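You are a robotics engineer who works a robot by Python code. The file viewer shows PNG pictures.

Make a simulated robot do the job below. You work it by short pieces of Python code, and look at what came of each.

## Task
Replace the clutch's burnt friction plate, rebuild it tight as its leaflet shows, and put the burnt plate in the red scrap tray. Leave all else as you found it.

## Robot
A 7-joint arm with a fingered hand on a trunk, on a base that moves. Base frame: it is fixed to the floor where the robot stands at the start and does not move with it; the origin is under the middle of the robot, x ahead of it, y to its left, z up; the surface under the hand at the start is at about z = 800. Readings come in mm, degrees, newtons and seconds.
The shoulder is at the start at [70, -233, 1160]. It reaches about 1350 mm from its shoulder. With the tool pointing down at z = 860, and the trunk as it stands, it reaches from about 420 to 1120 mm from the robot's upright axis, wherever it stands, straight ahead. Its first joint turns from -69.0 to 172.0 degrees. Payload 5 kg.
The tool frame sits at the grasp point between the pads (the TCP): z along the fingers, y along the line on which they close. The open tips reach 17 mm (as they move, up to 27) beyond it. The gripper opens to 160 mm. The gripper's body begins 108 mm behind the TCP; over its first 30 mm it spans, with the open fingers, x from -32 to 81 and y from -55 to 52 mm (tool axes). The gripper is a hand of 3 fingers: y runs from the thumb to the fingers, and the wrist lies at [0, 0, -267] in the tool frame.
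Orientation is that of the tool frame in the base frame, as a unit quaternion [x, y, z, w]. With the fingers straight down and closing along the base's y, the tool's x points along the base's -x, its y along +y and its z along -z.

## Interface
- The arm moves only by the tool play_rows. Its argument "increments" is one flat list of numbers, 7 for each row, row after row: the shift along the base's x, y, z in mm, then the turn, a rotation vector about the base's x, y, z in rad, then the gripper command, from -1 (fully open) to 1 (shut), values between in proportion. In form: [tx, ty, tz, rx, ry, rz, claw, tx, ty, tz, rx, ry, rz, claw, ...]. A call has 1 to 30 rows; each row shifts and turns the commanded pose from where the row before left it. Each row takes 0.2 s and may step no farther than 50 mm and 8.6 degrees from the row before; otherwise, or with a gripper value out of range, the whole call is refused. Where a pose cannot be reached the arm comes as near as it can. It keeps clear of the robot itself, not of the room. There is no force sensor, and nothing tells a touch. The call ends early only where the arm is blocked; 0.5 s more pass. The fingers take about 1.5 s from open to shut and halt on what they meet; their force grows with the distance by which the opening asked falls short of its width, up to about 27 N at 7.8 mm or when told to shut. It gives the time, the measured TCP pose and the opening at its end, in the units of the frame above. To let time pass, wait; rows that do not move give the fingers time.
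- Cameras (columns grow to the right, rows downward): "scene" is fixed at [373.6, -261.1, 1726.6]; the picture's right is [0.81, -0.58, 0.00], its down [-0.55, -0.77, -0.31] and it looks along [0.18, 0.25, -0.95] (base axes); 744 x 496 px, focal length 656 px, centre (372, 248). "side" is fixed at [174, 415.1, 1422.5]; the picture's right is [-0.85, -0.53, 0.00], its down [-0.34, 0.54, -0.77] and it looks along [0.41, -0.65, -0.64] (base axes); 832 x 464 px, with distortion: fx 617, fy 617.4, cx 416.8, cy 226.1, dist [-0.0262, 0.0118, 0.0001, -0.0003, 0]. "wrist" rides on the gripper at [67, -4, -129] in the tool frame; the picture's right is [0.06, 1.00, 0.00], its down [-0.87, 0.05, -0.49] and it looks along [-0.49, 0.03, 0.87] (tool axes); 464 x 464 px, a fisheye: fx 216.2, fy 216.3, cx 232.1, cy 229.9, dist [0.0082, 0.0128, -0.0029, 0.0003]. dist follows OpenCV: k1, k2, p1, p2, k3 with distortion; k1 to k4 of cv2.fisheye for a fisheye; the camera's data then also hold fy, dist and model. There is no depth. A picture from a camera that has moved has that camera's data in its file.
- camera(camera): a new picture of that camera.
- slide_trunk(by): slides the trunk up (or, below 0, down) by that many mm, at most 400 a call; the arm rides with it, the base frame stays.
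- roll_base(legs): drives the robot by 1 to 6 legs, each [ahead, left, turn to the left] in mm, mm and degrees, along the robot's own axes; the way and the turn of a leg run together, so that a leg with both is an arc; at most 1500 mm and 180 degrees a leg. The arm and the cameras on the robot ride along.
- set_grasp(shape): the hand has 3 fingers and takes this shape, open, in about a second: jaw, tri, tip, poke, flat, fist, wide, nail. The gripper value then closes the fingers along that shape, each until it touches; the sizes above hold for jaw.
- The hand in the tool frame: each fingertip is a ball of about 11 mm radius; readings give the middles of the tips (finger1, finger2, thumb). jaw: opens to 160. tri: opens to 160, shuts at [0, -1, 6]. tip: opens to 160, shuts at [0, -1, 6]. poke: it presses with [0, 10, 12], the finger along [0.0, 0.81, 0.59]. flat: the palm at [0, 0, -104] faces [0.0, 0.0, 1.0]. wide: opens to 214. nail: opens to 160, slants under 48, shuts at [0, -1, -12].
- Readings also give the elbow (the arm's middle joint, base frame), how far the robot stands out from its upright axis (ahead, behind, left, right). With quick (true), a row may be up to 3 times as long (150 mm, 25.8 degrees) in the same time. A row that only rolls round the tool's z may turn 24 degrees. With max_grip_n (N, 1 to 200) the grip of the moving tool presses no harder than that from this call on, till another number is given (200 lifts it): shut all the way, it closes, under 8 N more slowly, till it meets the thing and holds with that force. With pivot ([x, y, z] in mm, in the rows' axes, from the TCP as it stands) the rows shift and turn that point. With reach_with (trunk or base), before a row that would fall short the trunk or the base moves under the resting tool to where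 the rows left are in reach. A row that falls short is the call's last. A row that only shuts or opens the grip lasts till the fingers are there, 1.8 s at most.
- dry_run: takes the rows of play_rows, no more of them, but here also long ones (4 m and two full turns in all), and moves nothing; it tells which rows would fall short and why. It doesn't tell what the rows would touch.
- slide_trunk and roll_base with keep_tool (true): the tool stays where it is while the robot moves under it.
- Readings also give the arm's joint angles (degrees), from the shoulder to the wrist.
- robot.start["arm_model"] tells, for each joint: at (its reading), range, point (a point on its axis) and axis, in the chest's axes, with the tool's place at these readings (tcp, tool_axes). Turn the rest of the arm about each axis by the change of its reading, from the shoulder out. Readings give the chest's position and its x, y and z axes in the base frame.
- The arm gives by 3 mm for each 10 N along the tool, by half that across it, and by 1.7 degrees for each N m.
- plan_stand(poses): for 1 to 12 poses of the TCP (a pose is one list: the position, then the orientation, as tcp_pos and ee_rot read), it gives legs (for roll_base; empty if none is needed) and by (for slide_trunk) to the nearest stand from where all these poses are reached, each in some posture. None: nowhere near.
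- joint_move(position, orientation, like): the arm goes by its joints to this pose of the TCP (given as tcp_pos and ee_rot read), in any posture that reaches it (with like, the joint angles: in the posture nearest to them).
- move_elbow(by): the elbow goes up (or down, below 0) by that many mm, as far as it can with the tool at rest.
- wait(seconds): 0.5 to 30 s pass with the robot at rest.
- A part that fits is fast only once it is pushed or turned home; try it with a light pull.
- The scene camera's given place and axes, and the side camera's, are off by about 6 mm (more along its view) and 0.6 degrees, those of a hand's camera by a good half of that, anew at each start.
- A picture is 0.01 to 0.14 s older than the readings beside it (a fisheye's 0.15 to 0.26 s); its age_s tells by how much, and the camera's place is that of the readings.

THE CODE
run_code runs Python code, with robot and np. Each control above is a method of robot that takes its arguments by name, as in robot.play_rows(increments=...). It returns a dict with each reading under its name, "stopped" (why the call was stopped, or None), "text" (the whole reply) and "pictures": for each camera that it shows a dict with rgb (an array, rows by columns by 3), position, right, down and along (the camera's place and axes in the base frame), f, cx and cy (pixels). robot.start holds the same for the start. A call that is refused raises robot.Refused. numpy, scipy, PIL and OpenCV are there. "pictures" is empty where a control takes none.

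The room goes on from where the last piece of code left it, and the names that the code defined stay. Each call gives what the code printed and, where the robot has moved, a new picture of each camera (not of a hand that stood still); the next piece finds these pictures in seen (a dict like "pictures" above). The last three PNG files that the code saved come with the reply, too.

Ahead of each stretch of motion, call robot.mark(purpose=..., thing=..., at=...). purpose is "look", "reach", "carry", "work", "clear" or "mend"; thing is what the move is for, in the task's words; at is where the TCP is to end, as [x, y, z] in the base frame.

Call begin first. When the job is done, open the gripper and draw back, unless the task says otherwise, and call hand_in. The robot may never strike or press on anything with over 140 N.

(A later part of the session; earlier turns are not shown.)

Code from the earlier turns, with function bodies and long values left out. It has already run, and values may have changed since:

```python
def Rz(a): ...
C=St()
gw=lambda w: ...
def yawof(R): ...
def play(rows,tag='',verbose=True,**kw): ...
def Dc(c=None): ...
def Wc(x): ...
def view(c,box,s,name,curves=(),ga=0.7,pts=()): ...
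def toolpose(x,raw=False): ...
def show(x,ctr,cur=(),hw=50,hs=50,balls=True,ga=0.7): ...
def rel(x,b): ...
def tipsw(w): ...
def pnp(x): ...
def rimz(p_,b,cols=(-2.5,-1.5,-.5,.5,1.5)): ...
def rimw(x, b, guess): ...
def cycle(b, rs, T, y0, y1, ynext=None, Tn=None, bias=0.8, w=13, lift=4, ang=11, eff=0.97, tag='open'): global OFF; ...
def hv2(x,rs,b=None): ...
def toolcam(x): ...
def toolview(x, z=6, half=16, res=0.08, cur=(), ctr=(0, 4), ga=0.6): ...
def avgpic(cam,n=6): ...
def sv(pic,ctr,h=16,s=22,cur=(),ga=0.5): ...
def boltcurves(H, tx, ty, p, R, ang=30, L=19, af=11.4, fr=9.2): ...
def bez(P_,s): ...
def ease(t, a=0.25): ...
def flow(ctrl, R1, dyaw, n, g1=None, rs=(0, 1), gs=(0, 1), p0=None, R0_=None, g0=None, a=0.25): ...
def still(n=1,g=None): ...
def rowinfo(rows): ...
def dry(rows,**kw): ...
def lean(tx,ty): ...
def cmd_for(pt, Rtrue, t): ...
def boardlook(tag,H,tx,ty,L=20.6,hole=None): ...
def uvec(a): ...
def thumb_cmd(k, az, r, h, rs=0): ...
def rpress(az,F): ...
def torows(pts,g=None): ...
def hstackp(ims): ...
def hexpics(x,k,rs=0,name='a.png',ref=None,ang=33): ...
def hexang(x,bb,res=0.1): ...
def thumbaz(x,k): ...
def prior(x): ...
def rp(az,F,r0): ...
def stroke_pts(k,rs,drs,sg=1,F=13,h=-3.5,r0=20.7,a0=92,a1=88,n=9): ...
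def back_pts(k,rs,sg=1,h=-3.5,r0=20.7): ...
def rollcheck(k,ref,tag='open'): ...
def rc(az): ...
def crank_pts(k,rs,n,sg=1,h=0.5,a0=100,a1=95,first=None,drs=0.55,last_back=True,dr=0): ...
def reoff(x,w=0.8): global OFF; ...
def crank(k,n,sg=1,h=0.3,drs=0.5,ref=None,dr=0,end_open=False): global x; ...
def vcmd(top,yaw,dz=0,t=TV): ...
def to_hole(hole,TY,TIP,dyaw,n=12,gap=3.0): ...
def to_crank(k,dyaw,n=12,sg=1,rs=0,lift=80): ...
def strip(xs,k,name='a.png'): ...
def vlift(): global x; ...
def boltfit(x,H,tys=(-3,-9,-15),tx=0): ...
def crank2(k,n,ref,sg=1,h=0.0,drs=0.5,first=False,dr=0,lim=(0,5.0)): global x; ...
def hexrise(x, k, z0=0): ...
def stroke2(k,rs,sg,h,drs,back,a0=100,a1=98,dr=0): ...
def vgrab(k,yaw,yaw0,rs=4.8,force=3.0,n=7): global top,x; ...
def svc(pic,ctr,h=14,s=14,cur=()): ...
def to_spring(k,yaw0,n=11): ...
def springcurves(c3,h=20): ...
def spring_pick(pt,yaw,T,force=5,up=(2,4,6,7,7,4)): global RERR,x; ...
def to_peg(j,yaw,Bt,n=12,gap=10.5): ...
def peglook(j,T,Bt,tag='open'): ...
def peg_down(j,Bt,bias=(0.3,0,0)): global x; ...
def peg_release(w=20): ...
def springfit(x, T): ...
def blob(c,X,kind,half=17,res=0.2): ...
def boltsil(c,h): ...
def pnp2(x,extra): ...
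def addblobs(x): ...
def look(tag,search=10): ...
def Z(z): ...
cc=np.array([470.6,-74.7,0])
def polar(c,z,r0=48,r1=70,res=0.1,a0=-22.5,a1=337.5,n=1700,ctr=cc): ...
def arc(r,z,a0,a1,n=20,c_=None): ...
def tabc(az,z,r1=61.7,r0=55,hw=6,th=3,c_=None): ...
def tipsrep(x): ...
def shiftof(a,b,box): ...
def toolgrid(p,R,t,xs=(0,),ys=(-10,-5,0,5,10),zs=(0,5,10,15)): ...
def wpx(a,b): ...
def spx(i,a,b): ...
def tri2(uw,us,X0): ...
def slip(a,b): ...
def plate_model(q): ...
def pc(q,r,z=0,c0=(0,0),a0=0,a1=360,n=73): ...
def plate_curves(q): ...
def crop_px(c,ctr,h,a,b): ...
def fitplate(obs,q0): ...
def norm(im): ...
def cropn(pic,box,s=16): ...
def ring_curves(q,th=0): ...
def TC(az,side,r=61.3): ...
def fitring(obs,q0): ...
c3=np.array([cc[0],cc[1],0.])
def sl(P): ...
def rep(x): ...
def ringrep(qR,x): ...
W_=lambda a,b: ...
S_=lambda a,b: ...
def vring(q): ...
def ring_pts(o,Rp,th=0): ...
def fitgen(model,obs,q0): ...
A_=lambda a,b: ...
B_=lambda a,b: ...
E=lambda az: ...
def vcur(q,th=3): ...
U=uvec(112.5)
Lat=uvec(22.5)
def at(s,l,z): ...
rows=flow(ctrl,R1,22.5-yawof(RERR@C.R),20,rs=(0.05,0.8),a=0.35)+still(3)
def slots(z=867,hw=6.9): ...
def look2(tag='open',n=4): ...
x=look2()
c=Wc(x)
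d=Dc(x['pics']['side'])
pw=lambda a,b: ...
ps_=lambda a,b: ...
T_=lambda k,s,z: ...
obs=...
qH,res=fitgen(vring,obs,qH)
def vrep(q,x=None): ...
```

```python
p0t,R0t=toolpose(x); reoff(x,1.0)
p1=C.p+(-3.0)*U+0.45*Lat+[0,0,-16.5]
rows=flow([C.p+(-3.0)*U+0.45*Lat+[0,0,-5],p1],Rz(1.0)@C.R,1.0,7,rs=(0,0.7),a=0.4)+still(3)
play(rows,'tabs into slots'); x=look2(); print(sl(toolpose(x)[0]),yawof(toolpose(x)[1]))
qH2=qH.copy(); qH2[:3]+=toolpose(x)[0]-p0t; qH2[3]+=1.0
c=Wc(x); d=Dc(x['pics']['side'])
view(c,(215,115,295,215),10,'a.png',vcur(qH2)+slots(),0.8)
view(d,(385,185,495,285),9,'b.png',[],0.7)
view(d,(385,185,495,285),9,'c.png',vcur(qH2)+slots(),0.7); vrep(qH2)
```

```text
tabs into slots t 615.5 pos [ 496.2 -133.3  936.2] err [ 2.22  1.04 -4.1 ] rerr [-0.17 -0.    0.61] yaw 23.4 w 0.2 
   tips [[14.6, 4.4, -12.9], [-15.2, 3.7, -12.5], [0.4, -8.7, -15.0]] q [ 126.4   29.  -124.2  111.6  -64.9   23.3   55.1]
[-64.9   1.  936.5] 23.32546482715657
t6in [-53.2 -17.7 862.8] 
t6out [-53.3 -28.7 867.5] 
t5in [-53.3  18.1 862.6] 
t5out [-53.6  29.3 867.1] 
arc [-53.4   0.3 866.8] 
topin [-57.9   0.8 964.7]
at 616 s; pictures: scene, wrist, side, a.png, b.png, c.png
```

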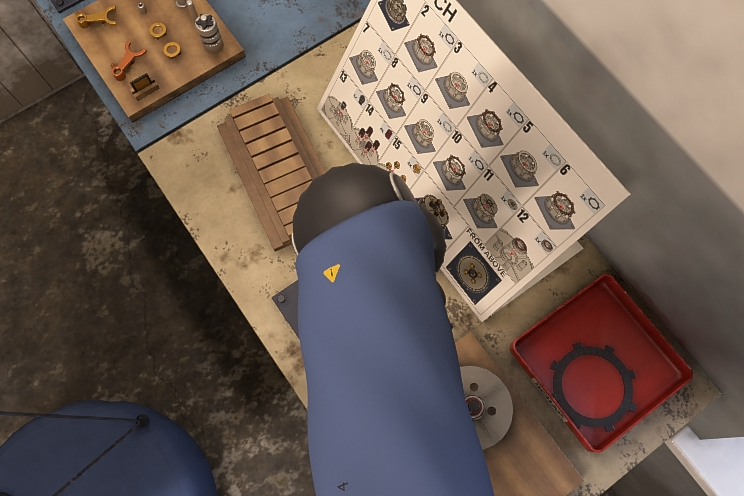

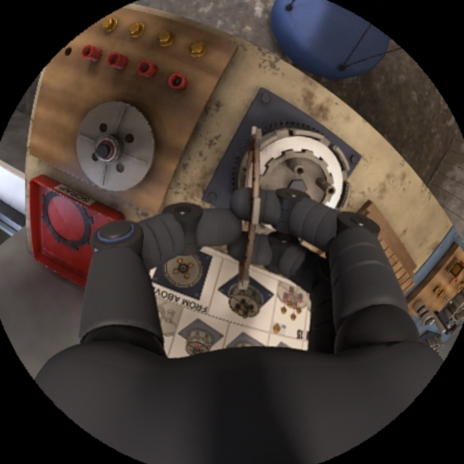

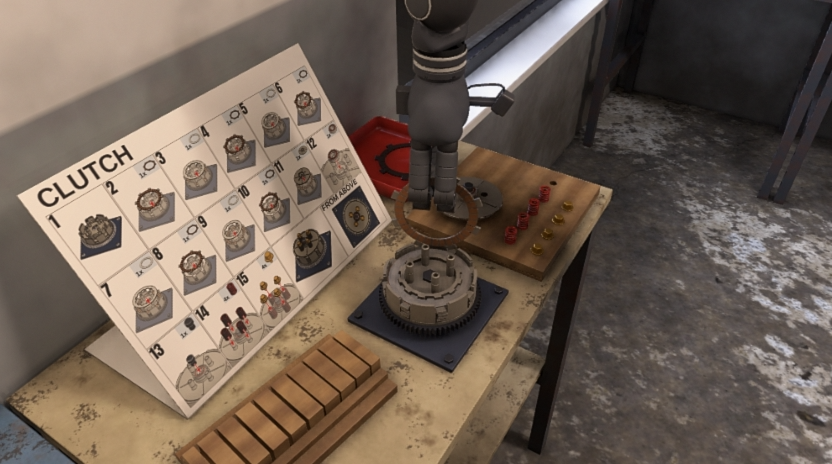

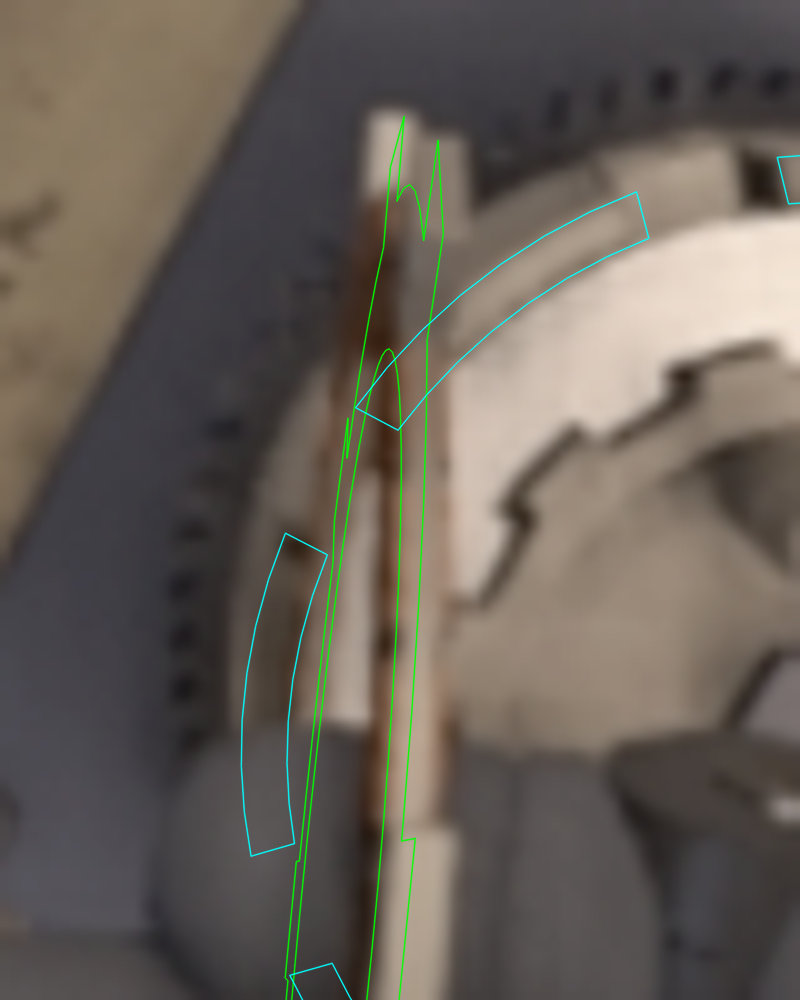

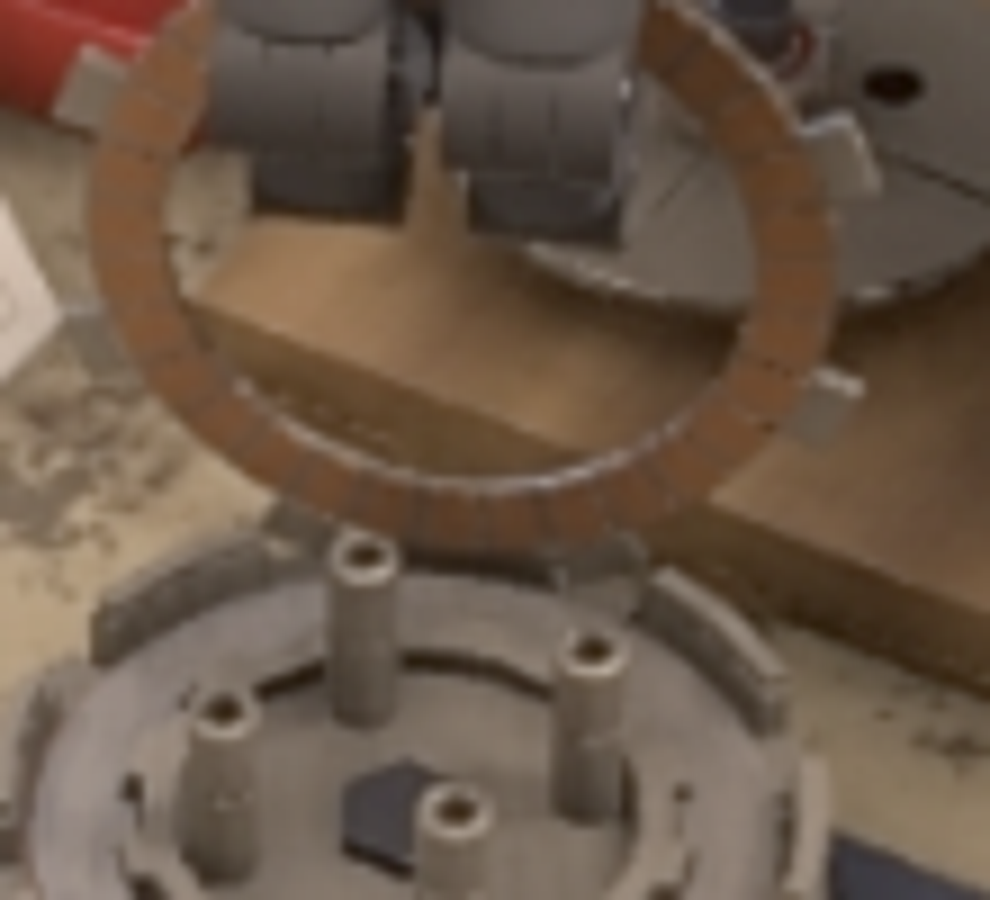

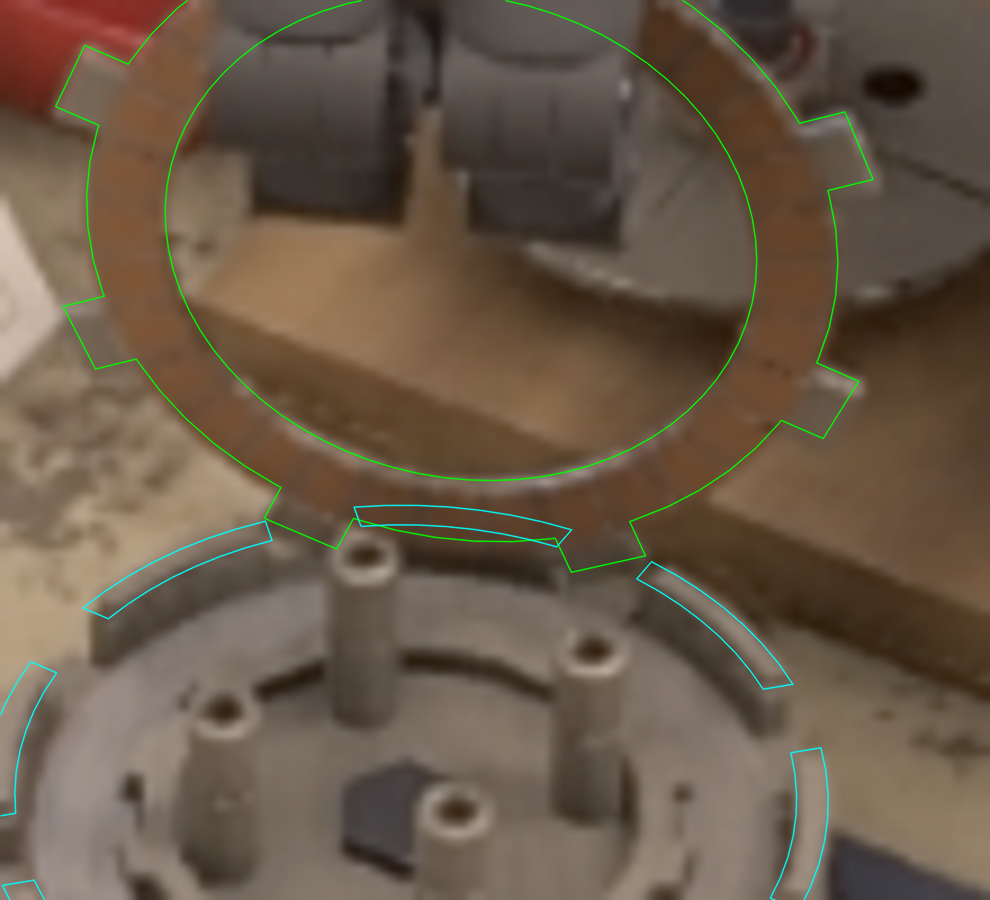

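```python
def path(wps,x,g=None):
    p=toolpose(x)[0]; return torows([C.p+at(*w)-p for w in wps],g)
rows=path([(-64.3,0.5,935.2),(-63,0.4,934.4),(-60.5,0.4,934.1),(-57,0.4,933.9),(-53,0.4,933.5),(-49,0.4,932.8)],x)+still(3)
play(rows,'hook and tilt'); x=look2(); print(sl(toolpose(x)[0]),yawof(toolpose(x)[1]))
c=Wc(x); d=Dc(x['pics']['side'])
view(c,(205,115,285,215),10,'a.png',slots(),0.8)
view(d,(385,185,495,285),9,'b.png',[],0.7)
```

```text
hook and tilt t 617.5 pos [ 488.5 -118.9  932.5] err [ 1.13  0.97 -4.14] rerr [-0.17 -0.    0.61] yaw 23.4 w 0.2 
   tips [[14.6, 4.4, -12.9], [-15.2, 3.7, -12.5], [0.4, -8.7, -15.0]] q [ 125.8   28.2 -123.3  112.2  -64.8   22.8   56.9]
[-49.   -0.2 932.3] 23.31537858723388
at 618 s; pictures: scene, wrist, side, a.png, b.png
```

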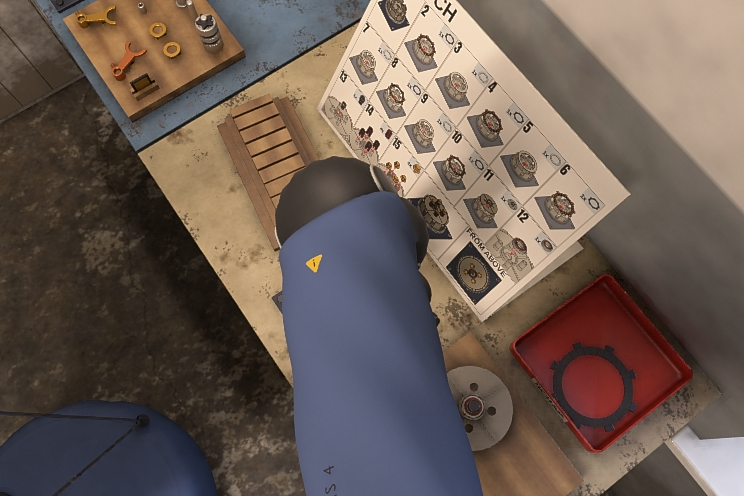

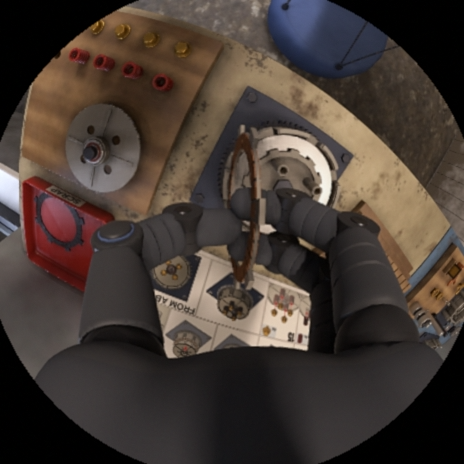

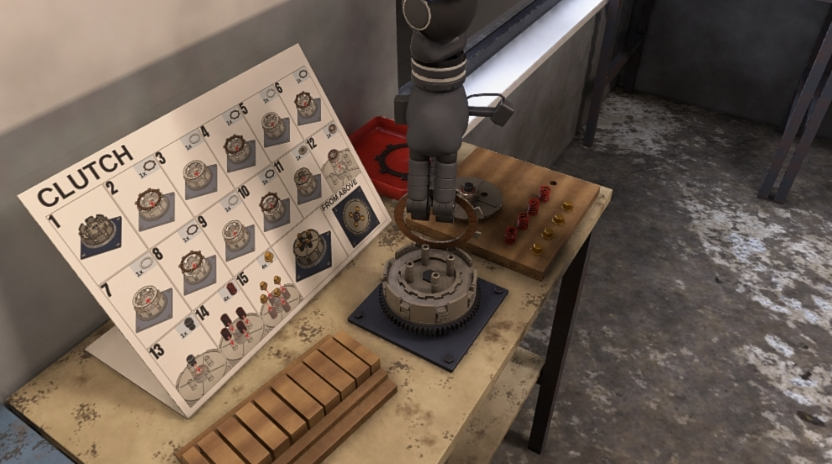

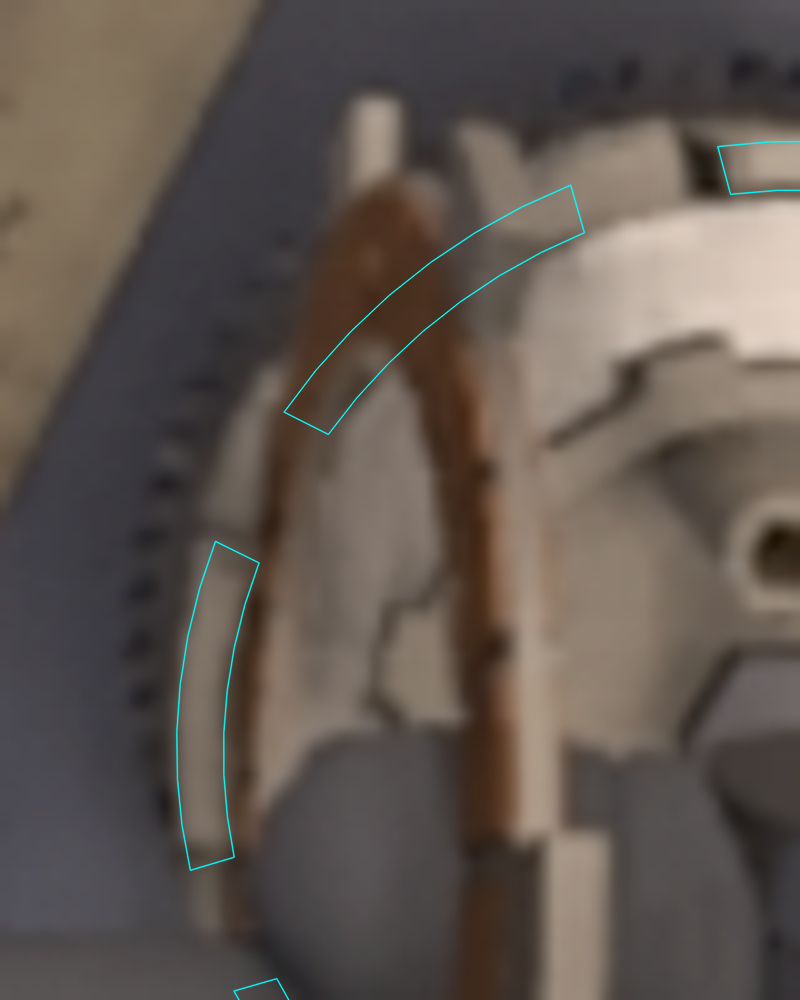

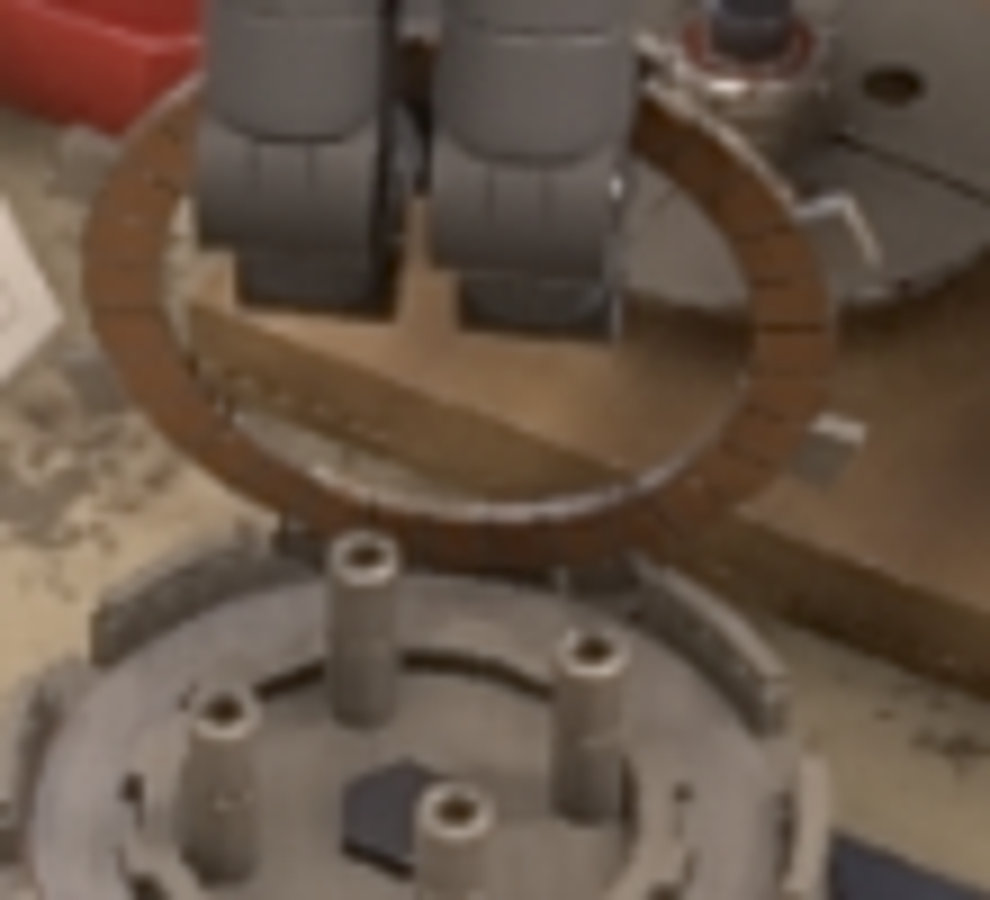

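```python
robot.mark(purpose='work',thing='new friction plate',at=list(map(float,at(-13,0,909))))
rows=path([(-46.5,0,931.8),(-42,0,930.2),(-36,0,927.2),(-29.5,0,922.8),(-23,0,917.5),(-18,0,913),(-14.5,0,910),(-13,0,909)],x)+still(3)
play(rows,'tilt arc'); x=look2(); print(sl(toolpose(x)[0]),yawof(toolpose(x)[1]))
c=Wc(x); d=Dc(x['pics']['side'])
view(c,(180,110,320,300),5,'a.png',slots(),0.8)
view(d,(375,200,495,320),8,'b.png',[],0.7)
```

```text
tilt arc t 619.9 pos [475.1 -88.3 910.4] err [ 1.34 -1.75 -2.94] rerr [-0.17 -0.    0.61] yaw 23.4 w 0.2 
   tips [[14.9, 3.7, -12.9], [-15.2, 3.7, -12.5], [0.7, -6.8, -15.3]] q [ 123.9   25.6 -122.4  113.4  -63.3   20.9   60.9]
[-14.4   0.6 909.8] 23.302490073636637
at 621 s; pictures: scene, wrist, side, a.png, b.png
```

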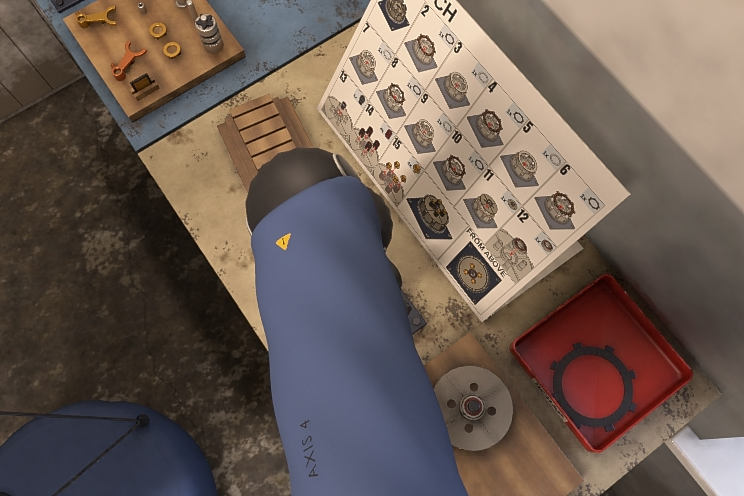

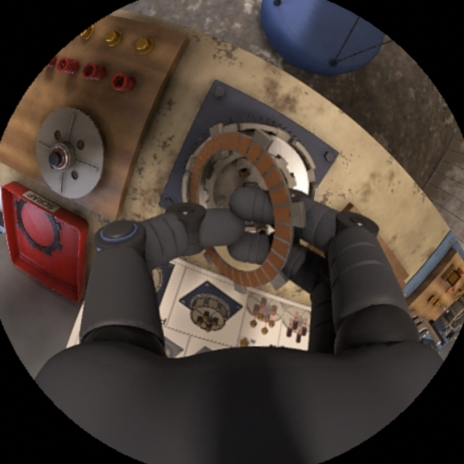

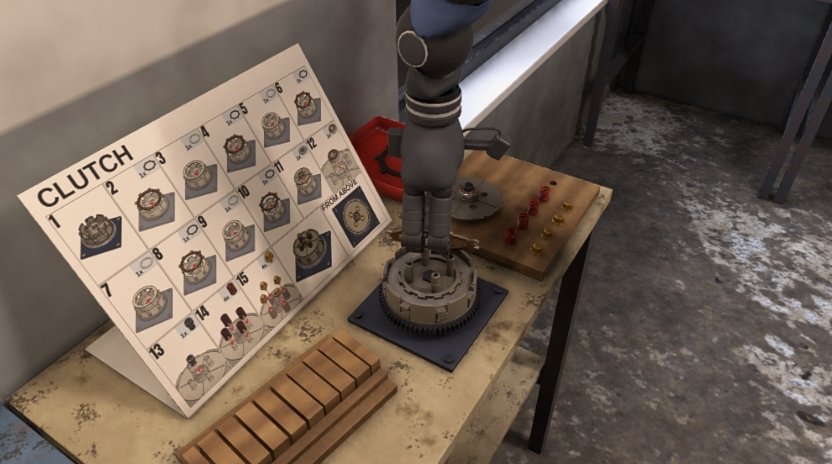

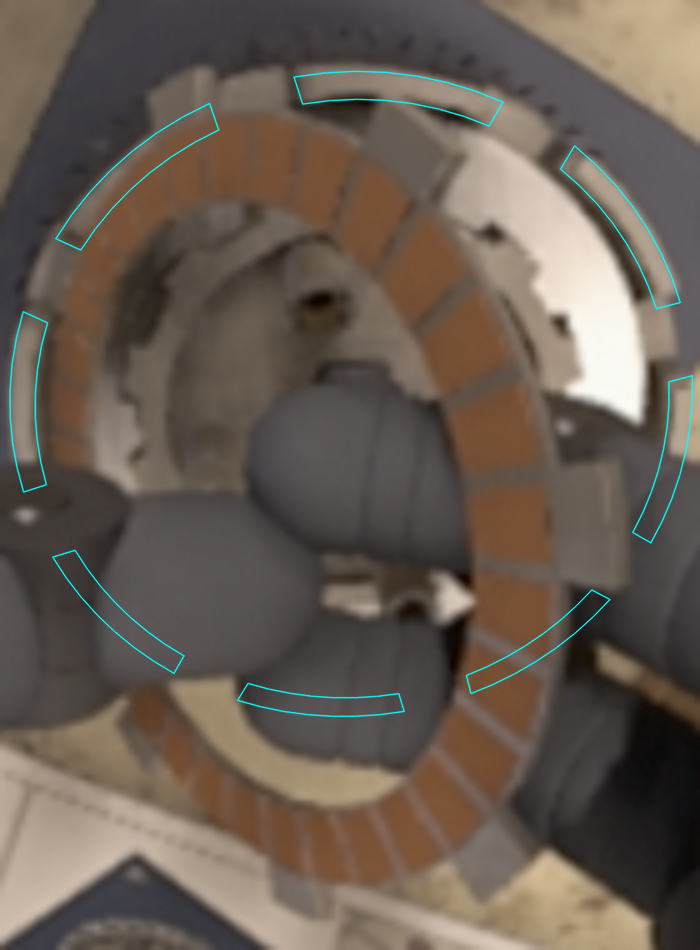

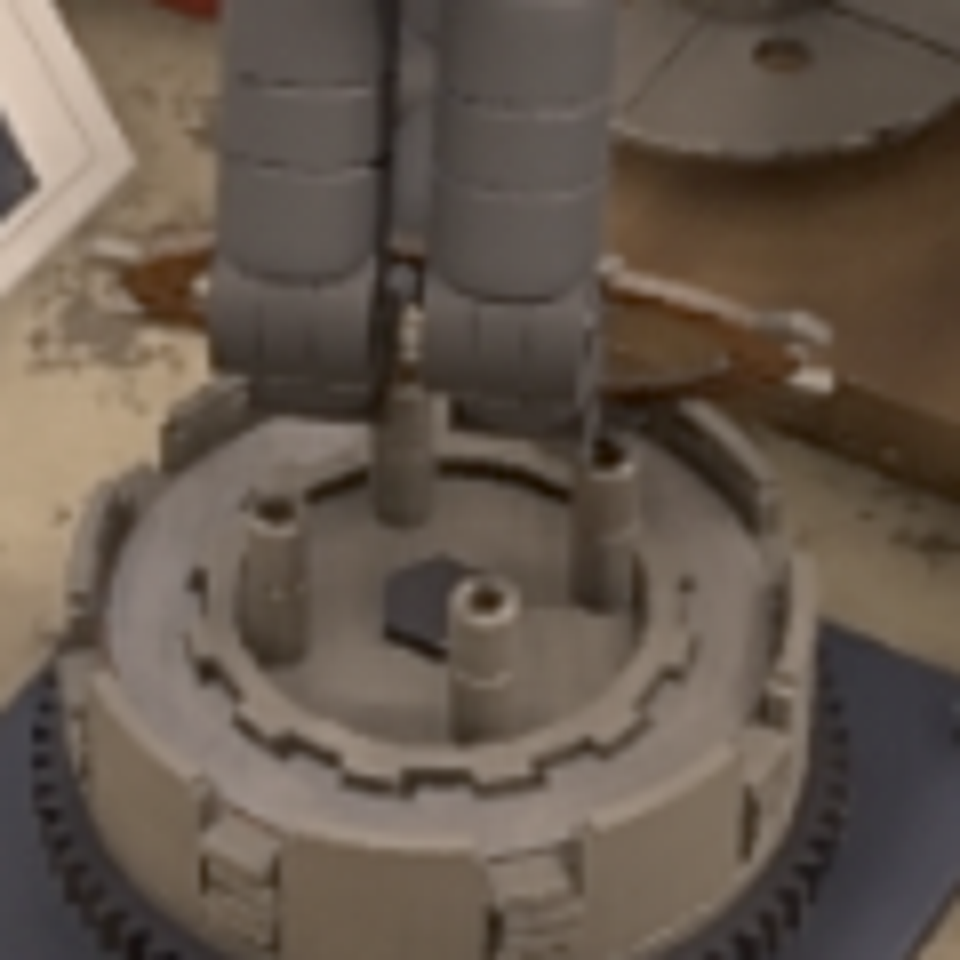

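```python
pw=lambda a,b:np.array([180+(a+.5)/5-.5,110+(b+.5)/5-.5]); ps_=lambda a,b:np.array([375+(a+.5)/8-.5,200+(b+.5)/8-.5])
obs=[(c,T_(7,-1,-1),pw(148,95)),(c,T_(7,1,-1),pw(195,68)),(c,T_(0,-1,-1),pw(383,103)),(c,T_(0,1,-1),pw(453,158)),(c,T_(1,-1,-1),pw(610,462)),(c,T_(1,1,-1),pw(613,585)),(c,T_(2,-1,-1),pw(533,850)),(c,T_(2,1,-1),pw(487,900)),(c,T_(3,-1,-1),pw(320,918)),(c,T_(3,1,-1),pw(272,898)),(c,T_(4,1,-1),pw(122,725))]
obs+=[(c,(54.85,-1.5),pw(*p)) for p in ((52,380),(250,112),(550,520),(350,882))]+[(c,(43.2,-1.5),pw(*p)) for p in ((90,400),(230,200),(472,520),(330,808))]
obs+=[(d,T_(7,1,0),ps_(832,383)),(d,T_(0,-1,0),ps_(832,338)),(d,T_(3,1,0),ps_(92,246))]
q0=np.r_[at(-20,0,905),112.5,37,22.5]
qH3,res=fitgen(vring,obs,q0); print(qH3.round(2),sl(qH3[:3]),res.round(1)); vrep(qH3,x)
view(c,(180,110,320,300),5,'a.png',slots()+vcur(qH3),0.8)
view(d,(375,200,495,320),8,'b.png',vcur(qH3),0.7)
```

```text
[477.98 -92.25 904.79 111.45  38.15  22.5 ] [-19.    0.1 904.8] [ 0.5  0.2  0.5  0.3  0.3 -1.3  0.1 -1.1 -1.3  0.2  0.3 -0.2 -0.1  1.  -0.8 -0.1  0.9  0.1  0.7 -0.3 -0.7 -0.5  0.3  0.4  0.9  0.9  1.4  0.2 -0.5  0.4 -0.4
  0.1 -0.9  0.5 -1.8  1.6]
t6in [-55.1 -18.5 858.4] [ 19.8 -40.3  51.4]
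t6out [-52.1 -29.5 862.1] [ 30.8 -37.1  47.7]
t5in [-55.8  17.3 858.5] [-16.  -41.4  51.5]
t5out [-53.1  28.5 862.1] [-27.2 -39.   47.9]
arc [-52.9  -0.5 861.7] [  1.8 -38.4  48.2]
topin [  7.6   0.6 938.8] [ -0.4  21.9 -29.1]
at 621 s; pictures: a.png, b.png
```

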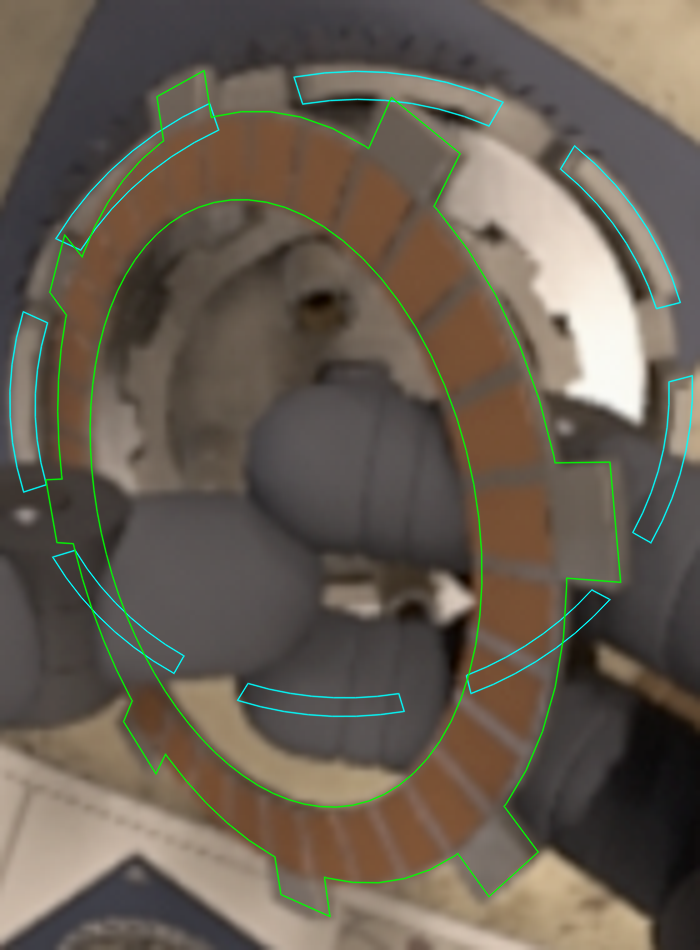

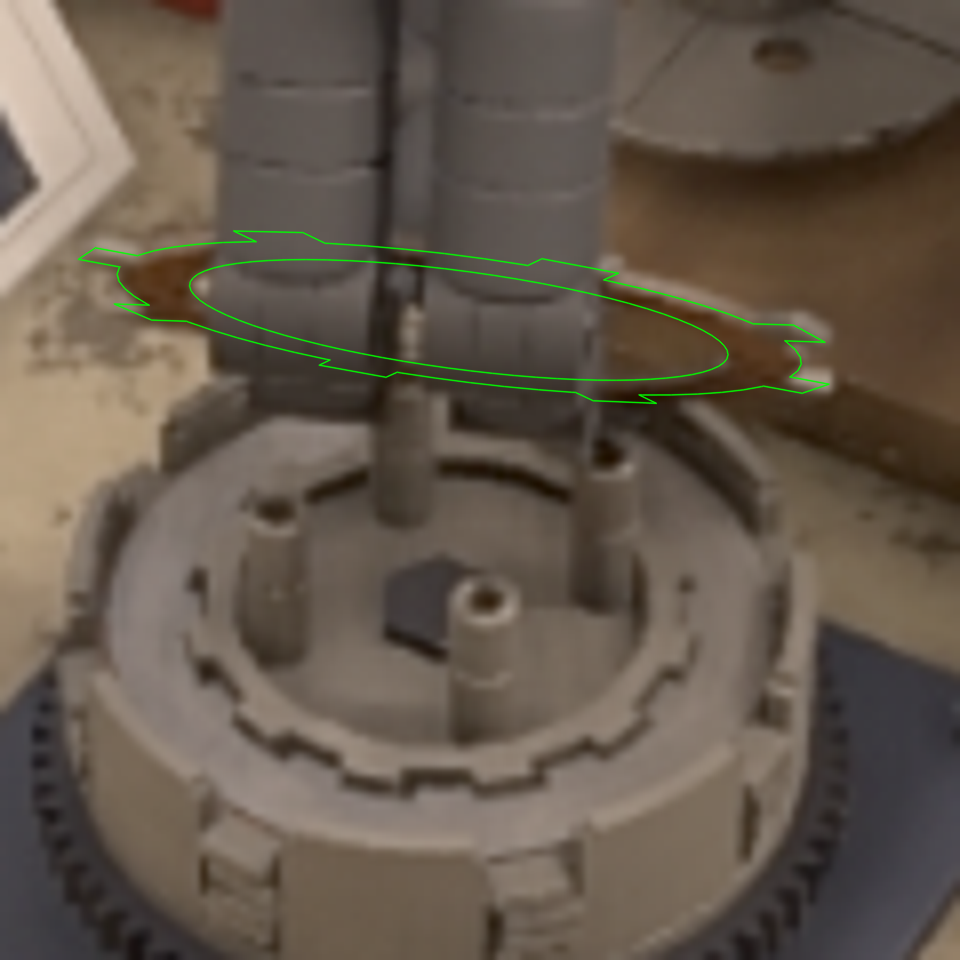

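```python
wps=[(-14.2,0,909.8,10),(-14,0,909.8,22),(-14,0,909.6,35),(-14,0,909,48),(-14,0,907.5,60),(-14,0,905,72),(-14,0,901,84),(-14,0,896,94),(-14,0,891,101)]
rows=path([w[:3] for w in wps],x)
for r_,w in zip(rows,wps): r_[6]=gw(w[3])
play(rows+still(3,rows[-1][6]),'lower ring'); x=look2(); print(sl(toolpose(x)[0]),yawof(toolpose(x)[1])); rep(x)
c=Wc(x); d=Dc(x['pics']['side'])
view(c,(170,110,360,300),5,'a.png',slots(),0.8)
view(d,(375,210,495,330),8,'b.png',[],0.7)
```

```text
lower ring t 627.5 pos [474.2 -86.2 890.8] err [ 1.09  0.22 -3.78] rerr [-0.17 -0.    0.61] yaw 23.4 w 101.7 
   tips [[15.7, 62.2, 5.4], [-15.1, 61.0, 6.0], [-0.4, -61.5, 4.8]] q [ 122.3   25.6 -122.6  113.6  -62.8   19.2   61.2]
[-13.2  -0.4 891.3] 23.322867668003628
f1 [ 48.7 -17.  885.6] f2 [ 48.   13.8 885.2] th [-74.7   0.9 886.6] w 101.7
at 629 s; pictures: scene, wrist, side, a.png, b.png
```

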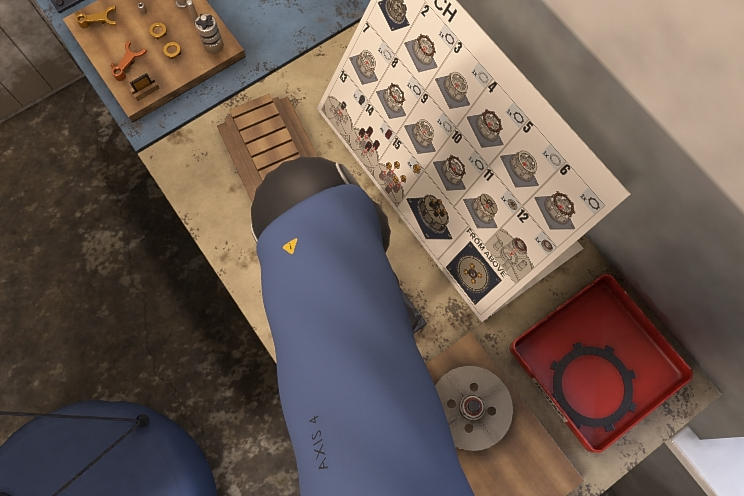

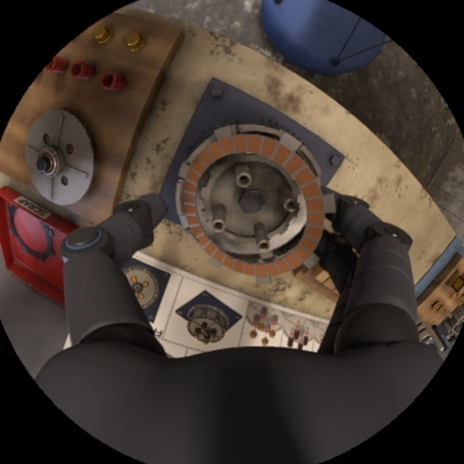

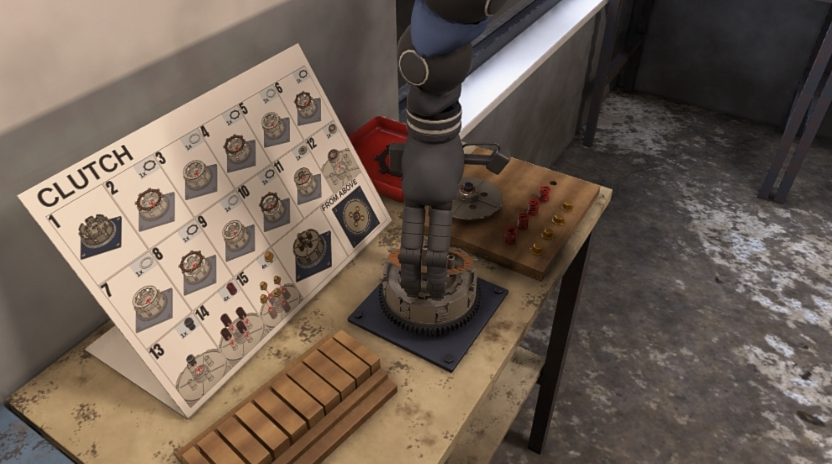

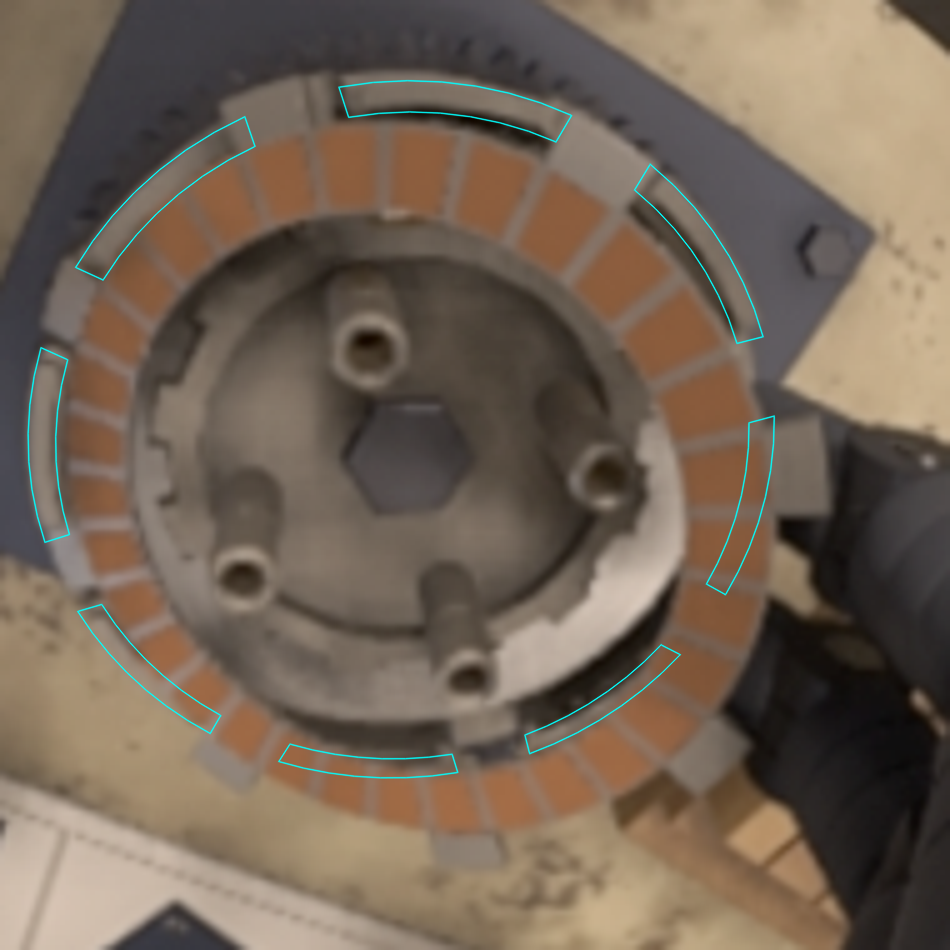

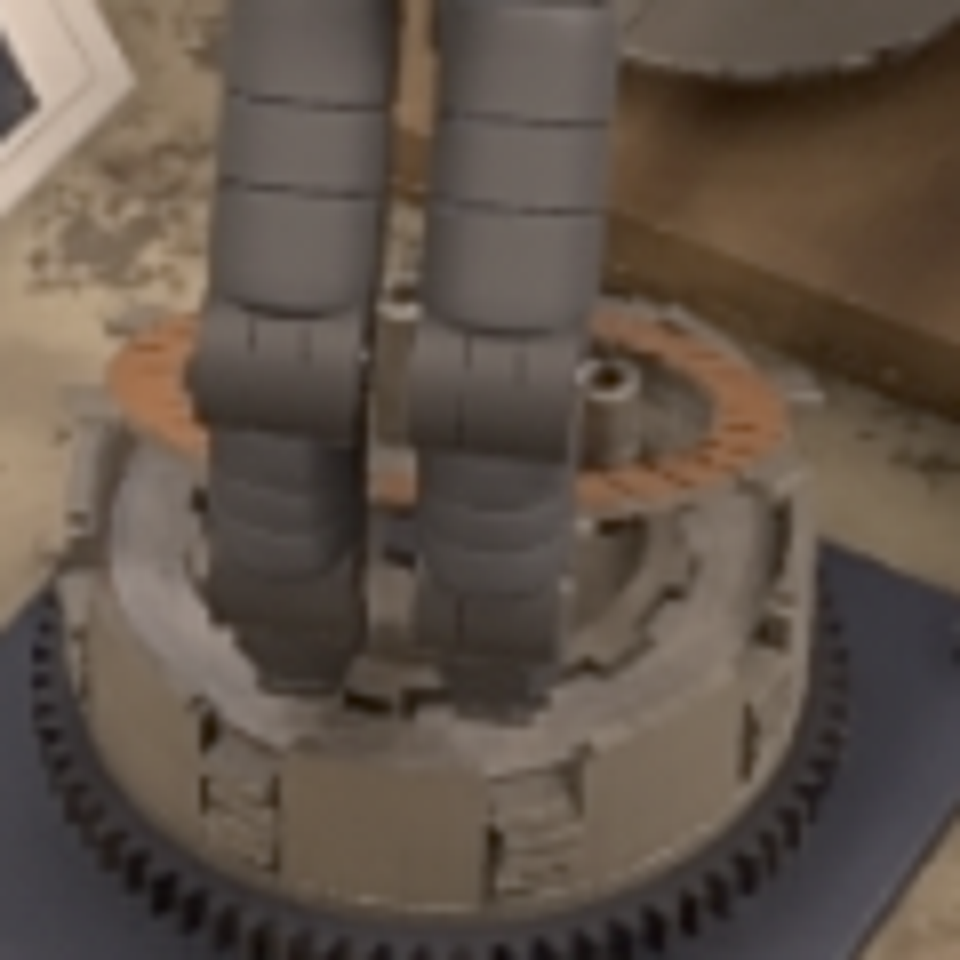

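```python
wps=[(-13,-0.3,889.6,105),(-12.7,-0.3,888.5,109),(-12.3,-0.3,888.2,113),(-11.8,-0.3,888.2,117),(-11.3,-0.3,888.2,121),(-10.8,-0.3,888.2,125),(-10.3,-0.3,888.2,130),(-10,-0.3,888.2,136)]
rows=path([w[:3] for w in wps],x)
for r_,w in zip(rows,wps): r_[6]=gw(w[3])
play(rows+still(3,rows[-1][6]),'release ring'); x=look2(); print(sl(toolpose(x)[0]),yawof(toolpose(x)[1])); rep(x)
c=Wc(x); d=Dc(x['pics']['side'])
qS=np.r_[cc[:2],860.4,0,0,-0.4]
view(c,(165,110,335,280),6,'a.png',[],0.8)
view(c,(165,110,335,280),6,'c.png',ring_curves(qS),0.8)
view(d,(375,225,495,345),8,'b.png',[],0.7)
```

```text
release ring t 633.7 pos [474.  -84.  886.4] err [ 2.02 -0.6  -5.12] rerr [-0.17 -0.    0.61] yaw 23.4 w 134.4 
   tips [[15.3, 78.1, 5.9], [-14.7, 78.2, 7.5], [-0.5, -80.4, 4.8]] q [ 121.9   25.3 -122.5  113.6  -62.8   18.9   61.5]
[ -9.8  -0.1 887.4] 23.302907131840353
f1 [ 68.1 -16.5 881.2] f2 [ 68.6  13.6 879.7] th [-90.2   1.6 882.9] w 134.4
at 634 s; pictures: scene, wrist, side, a.png, c.png, b.png
```

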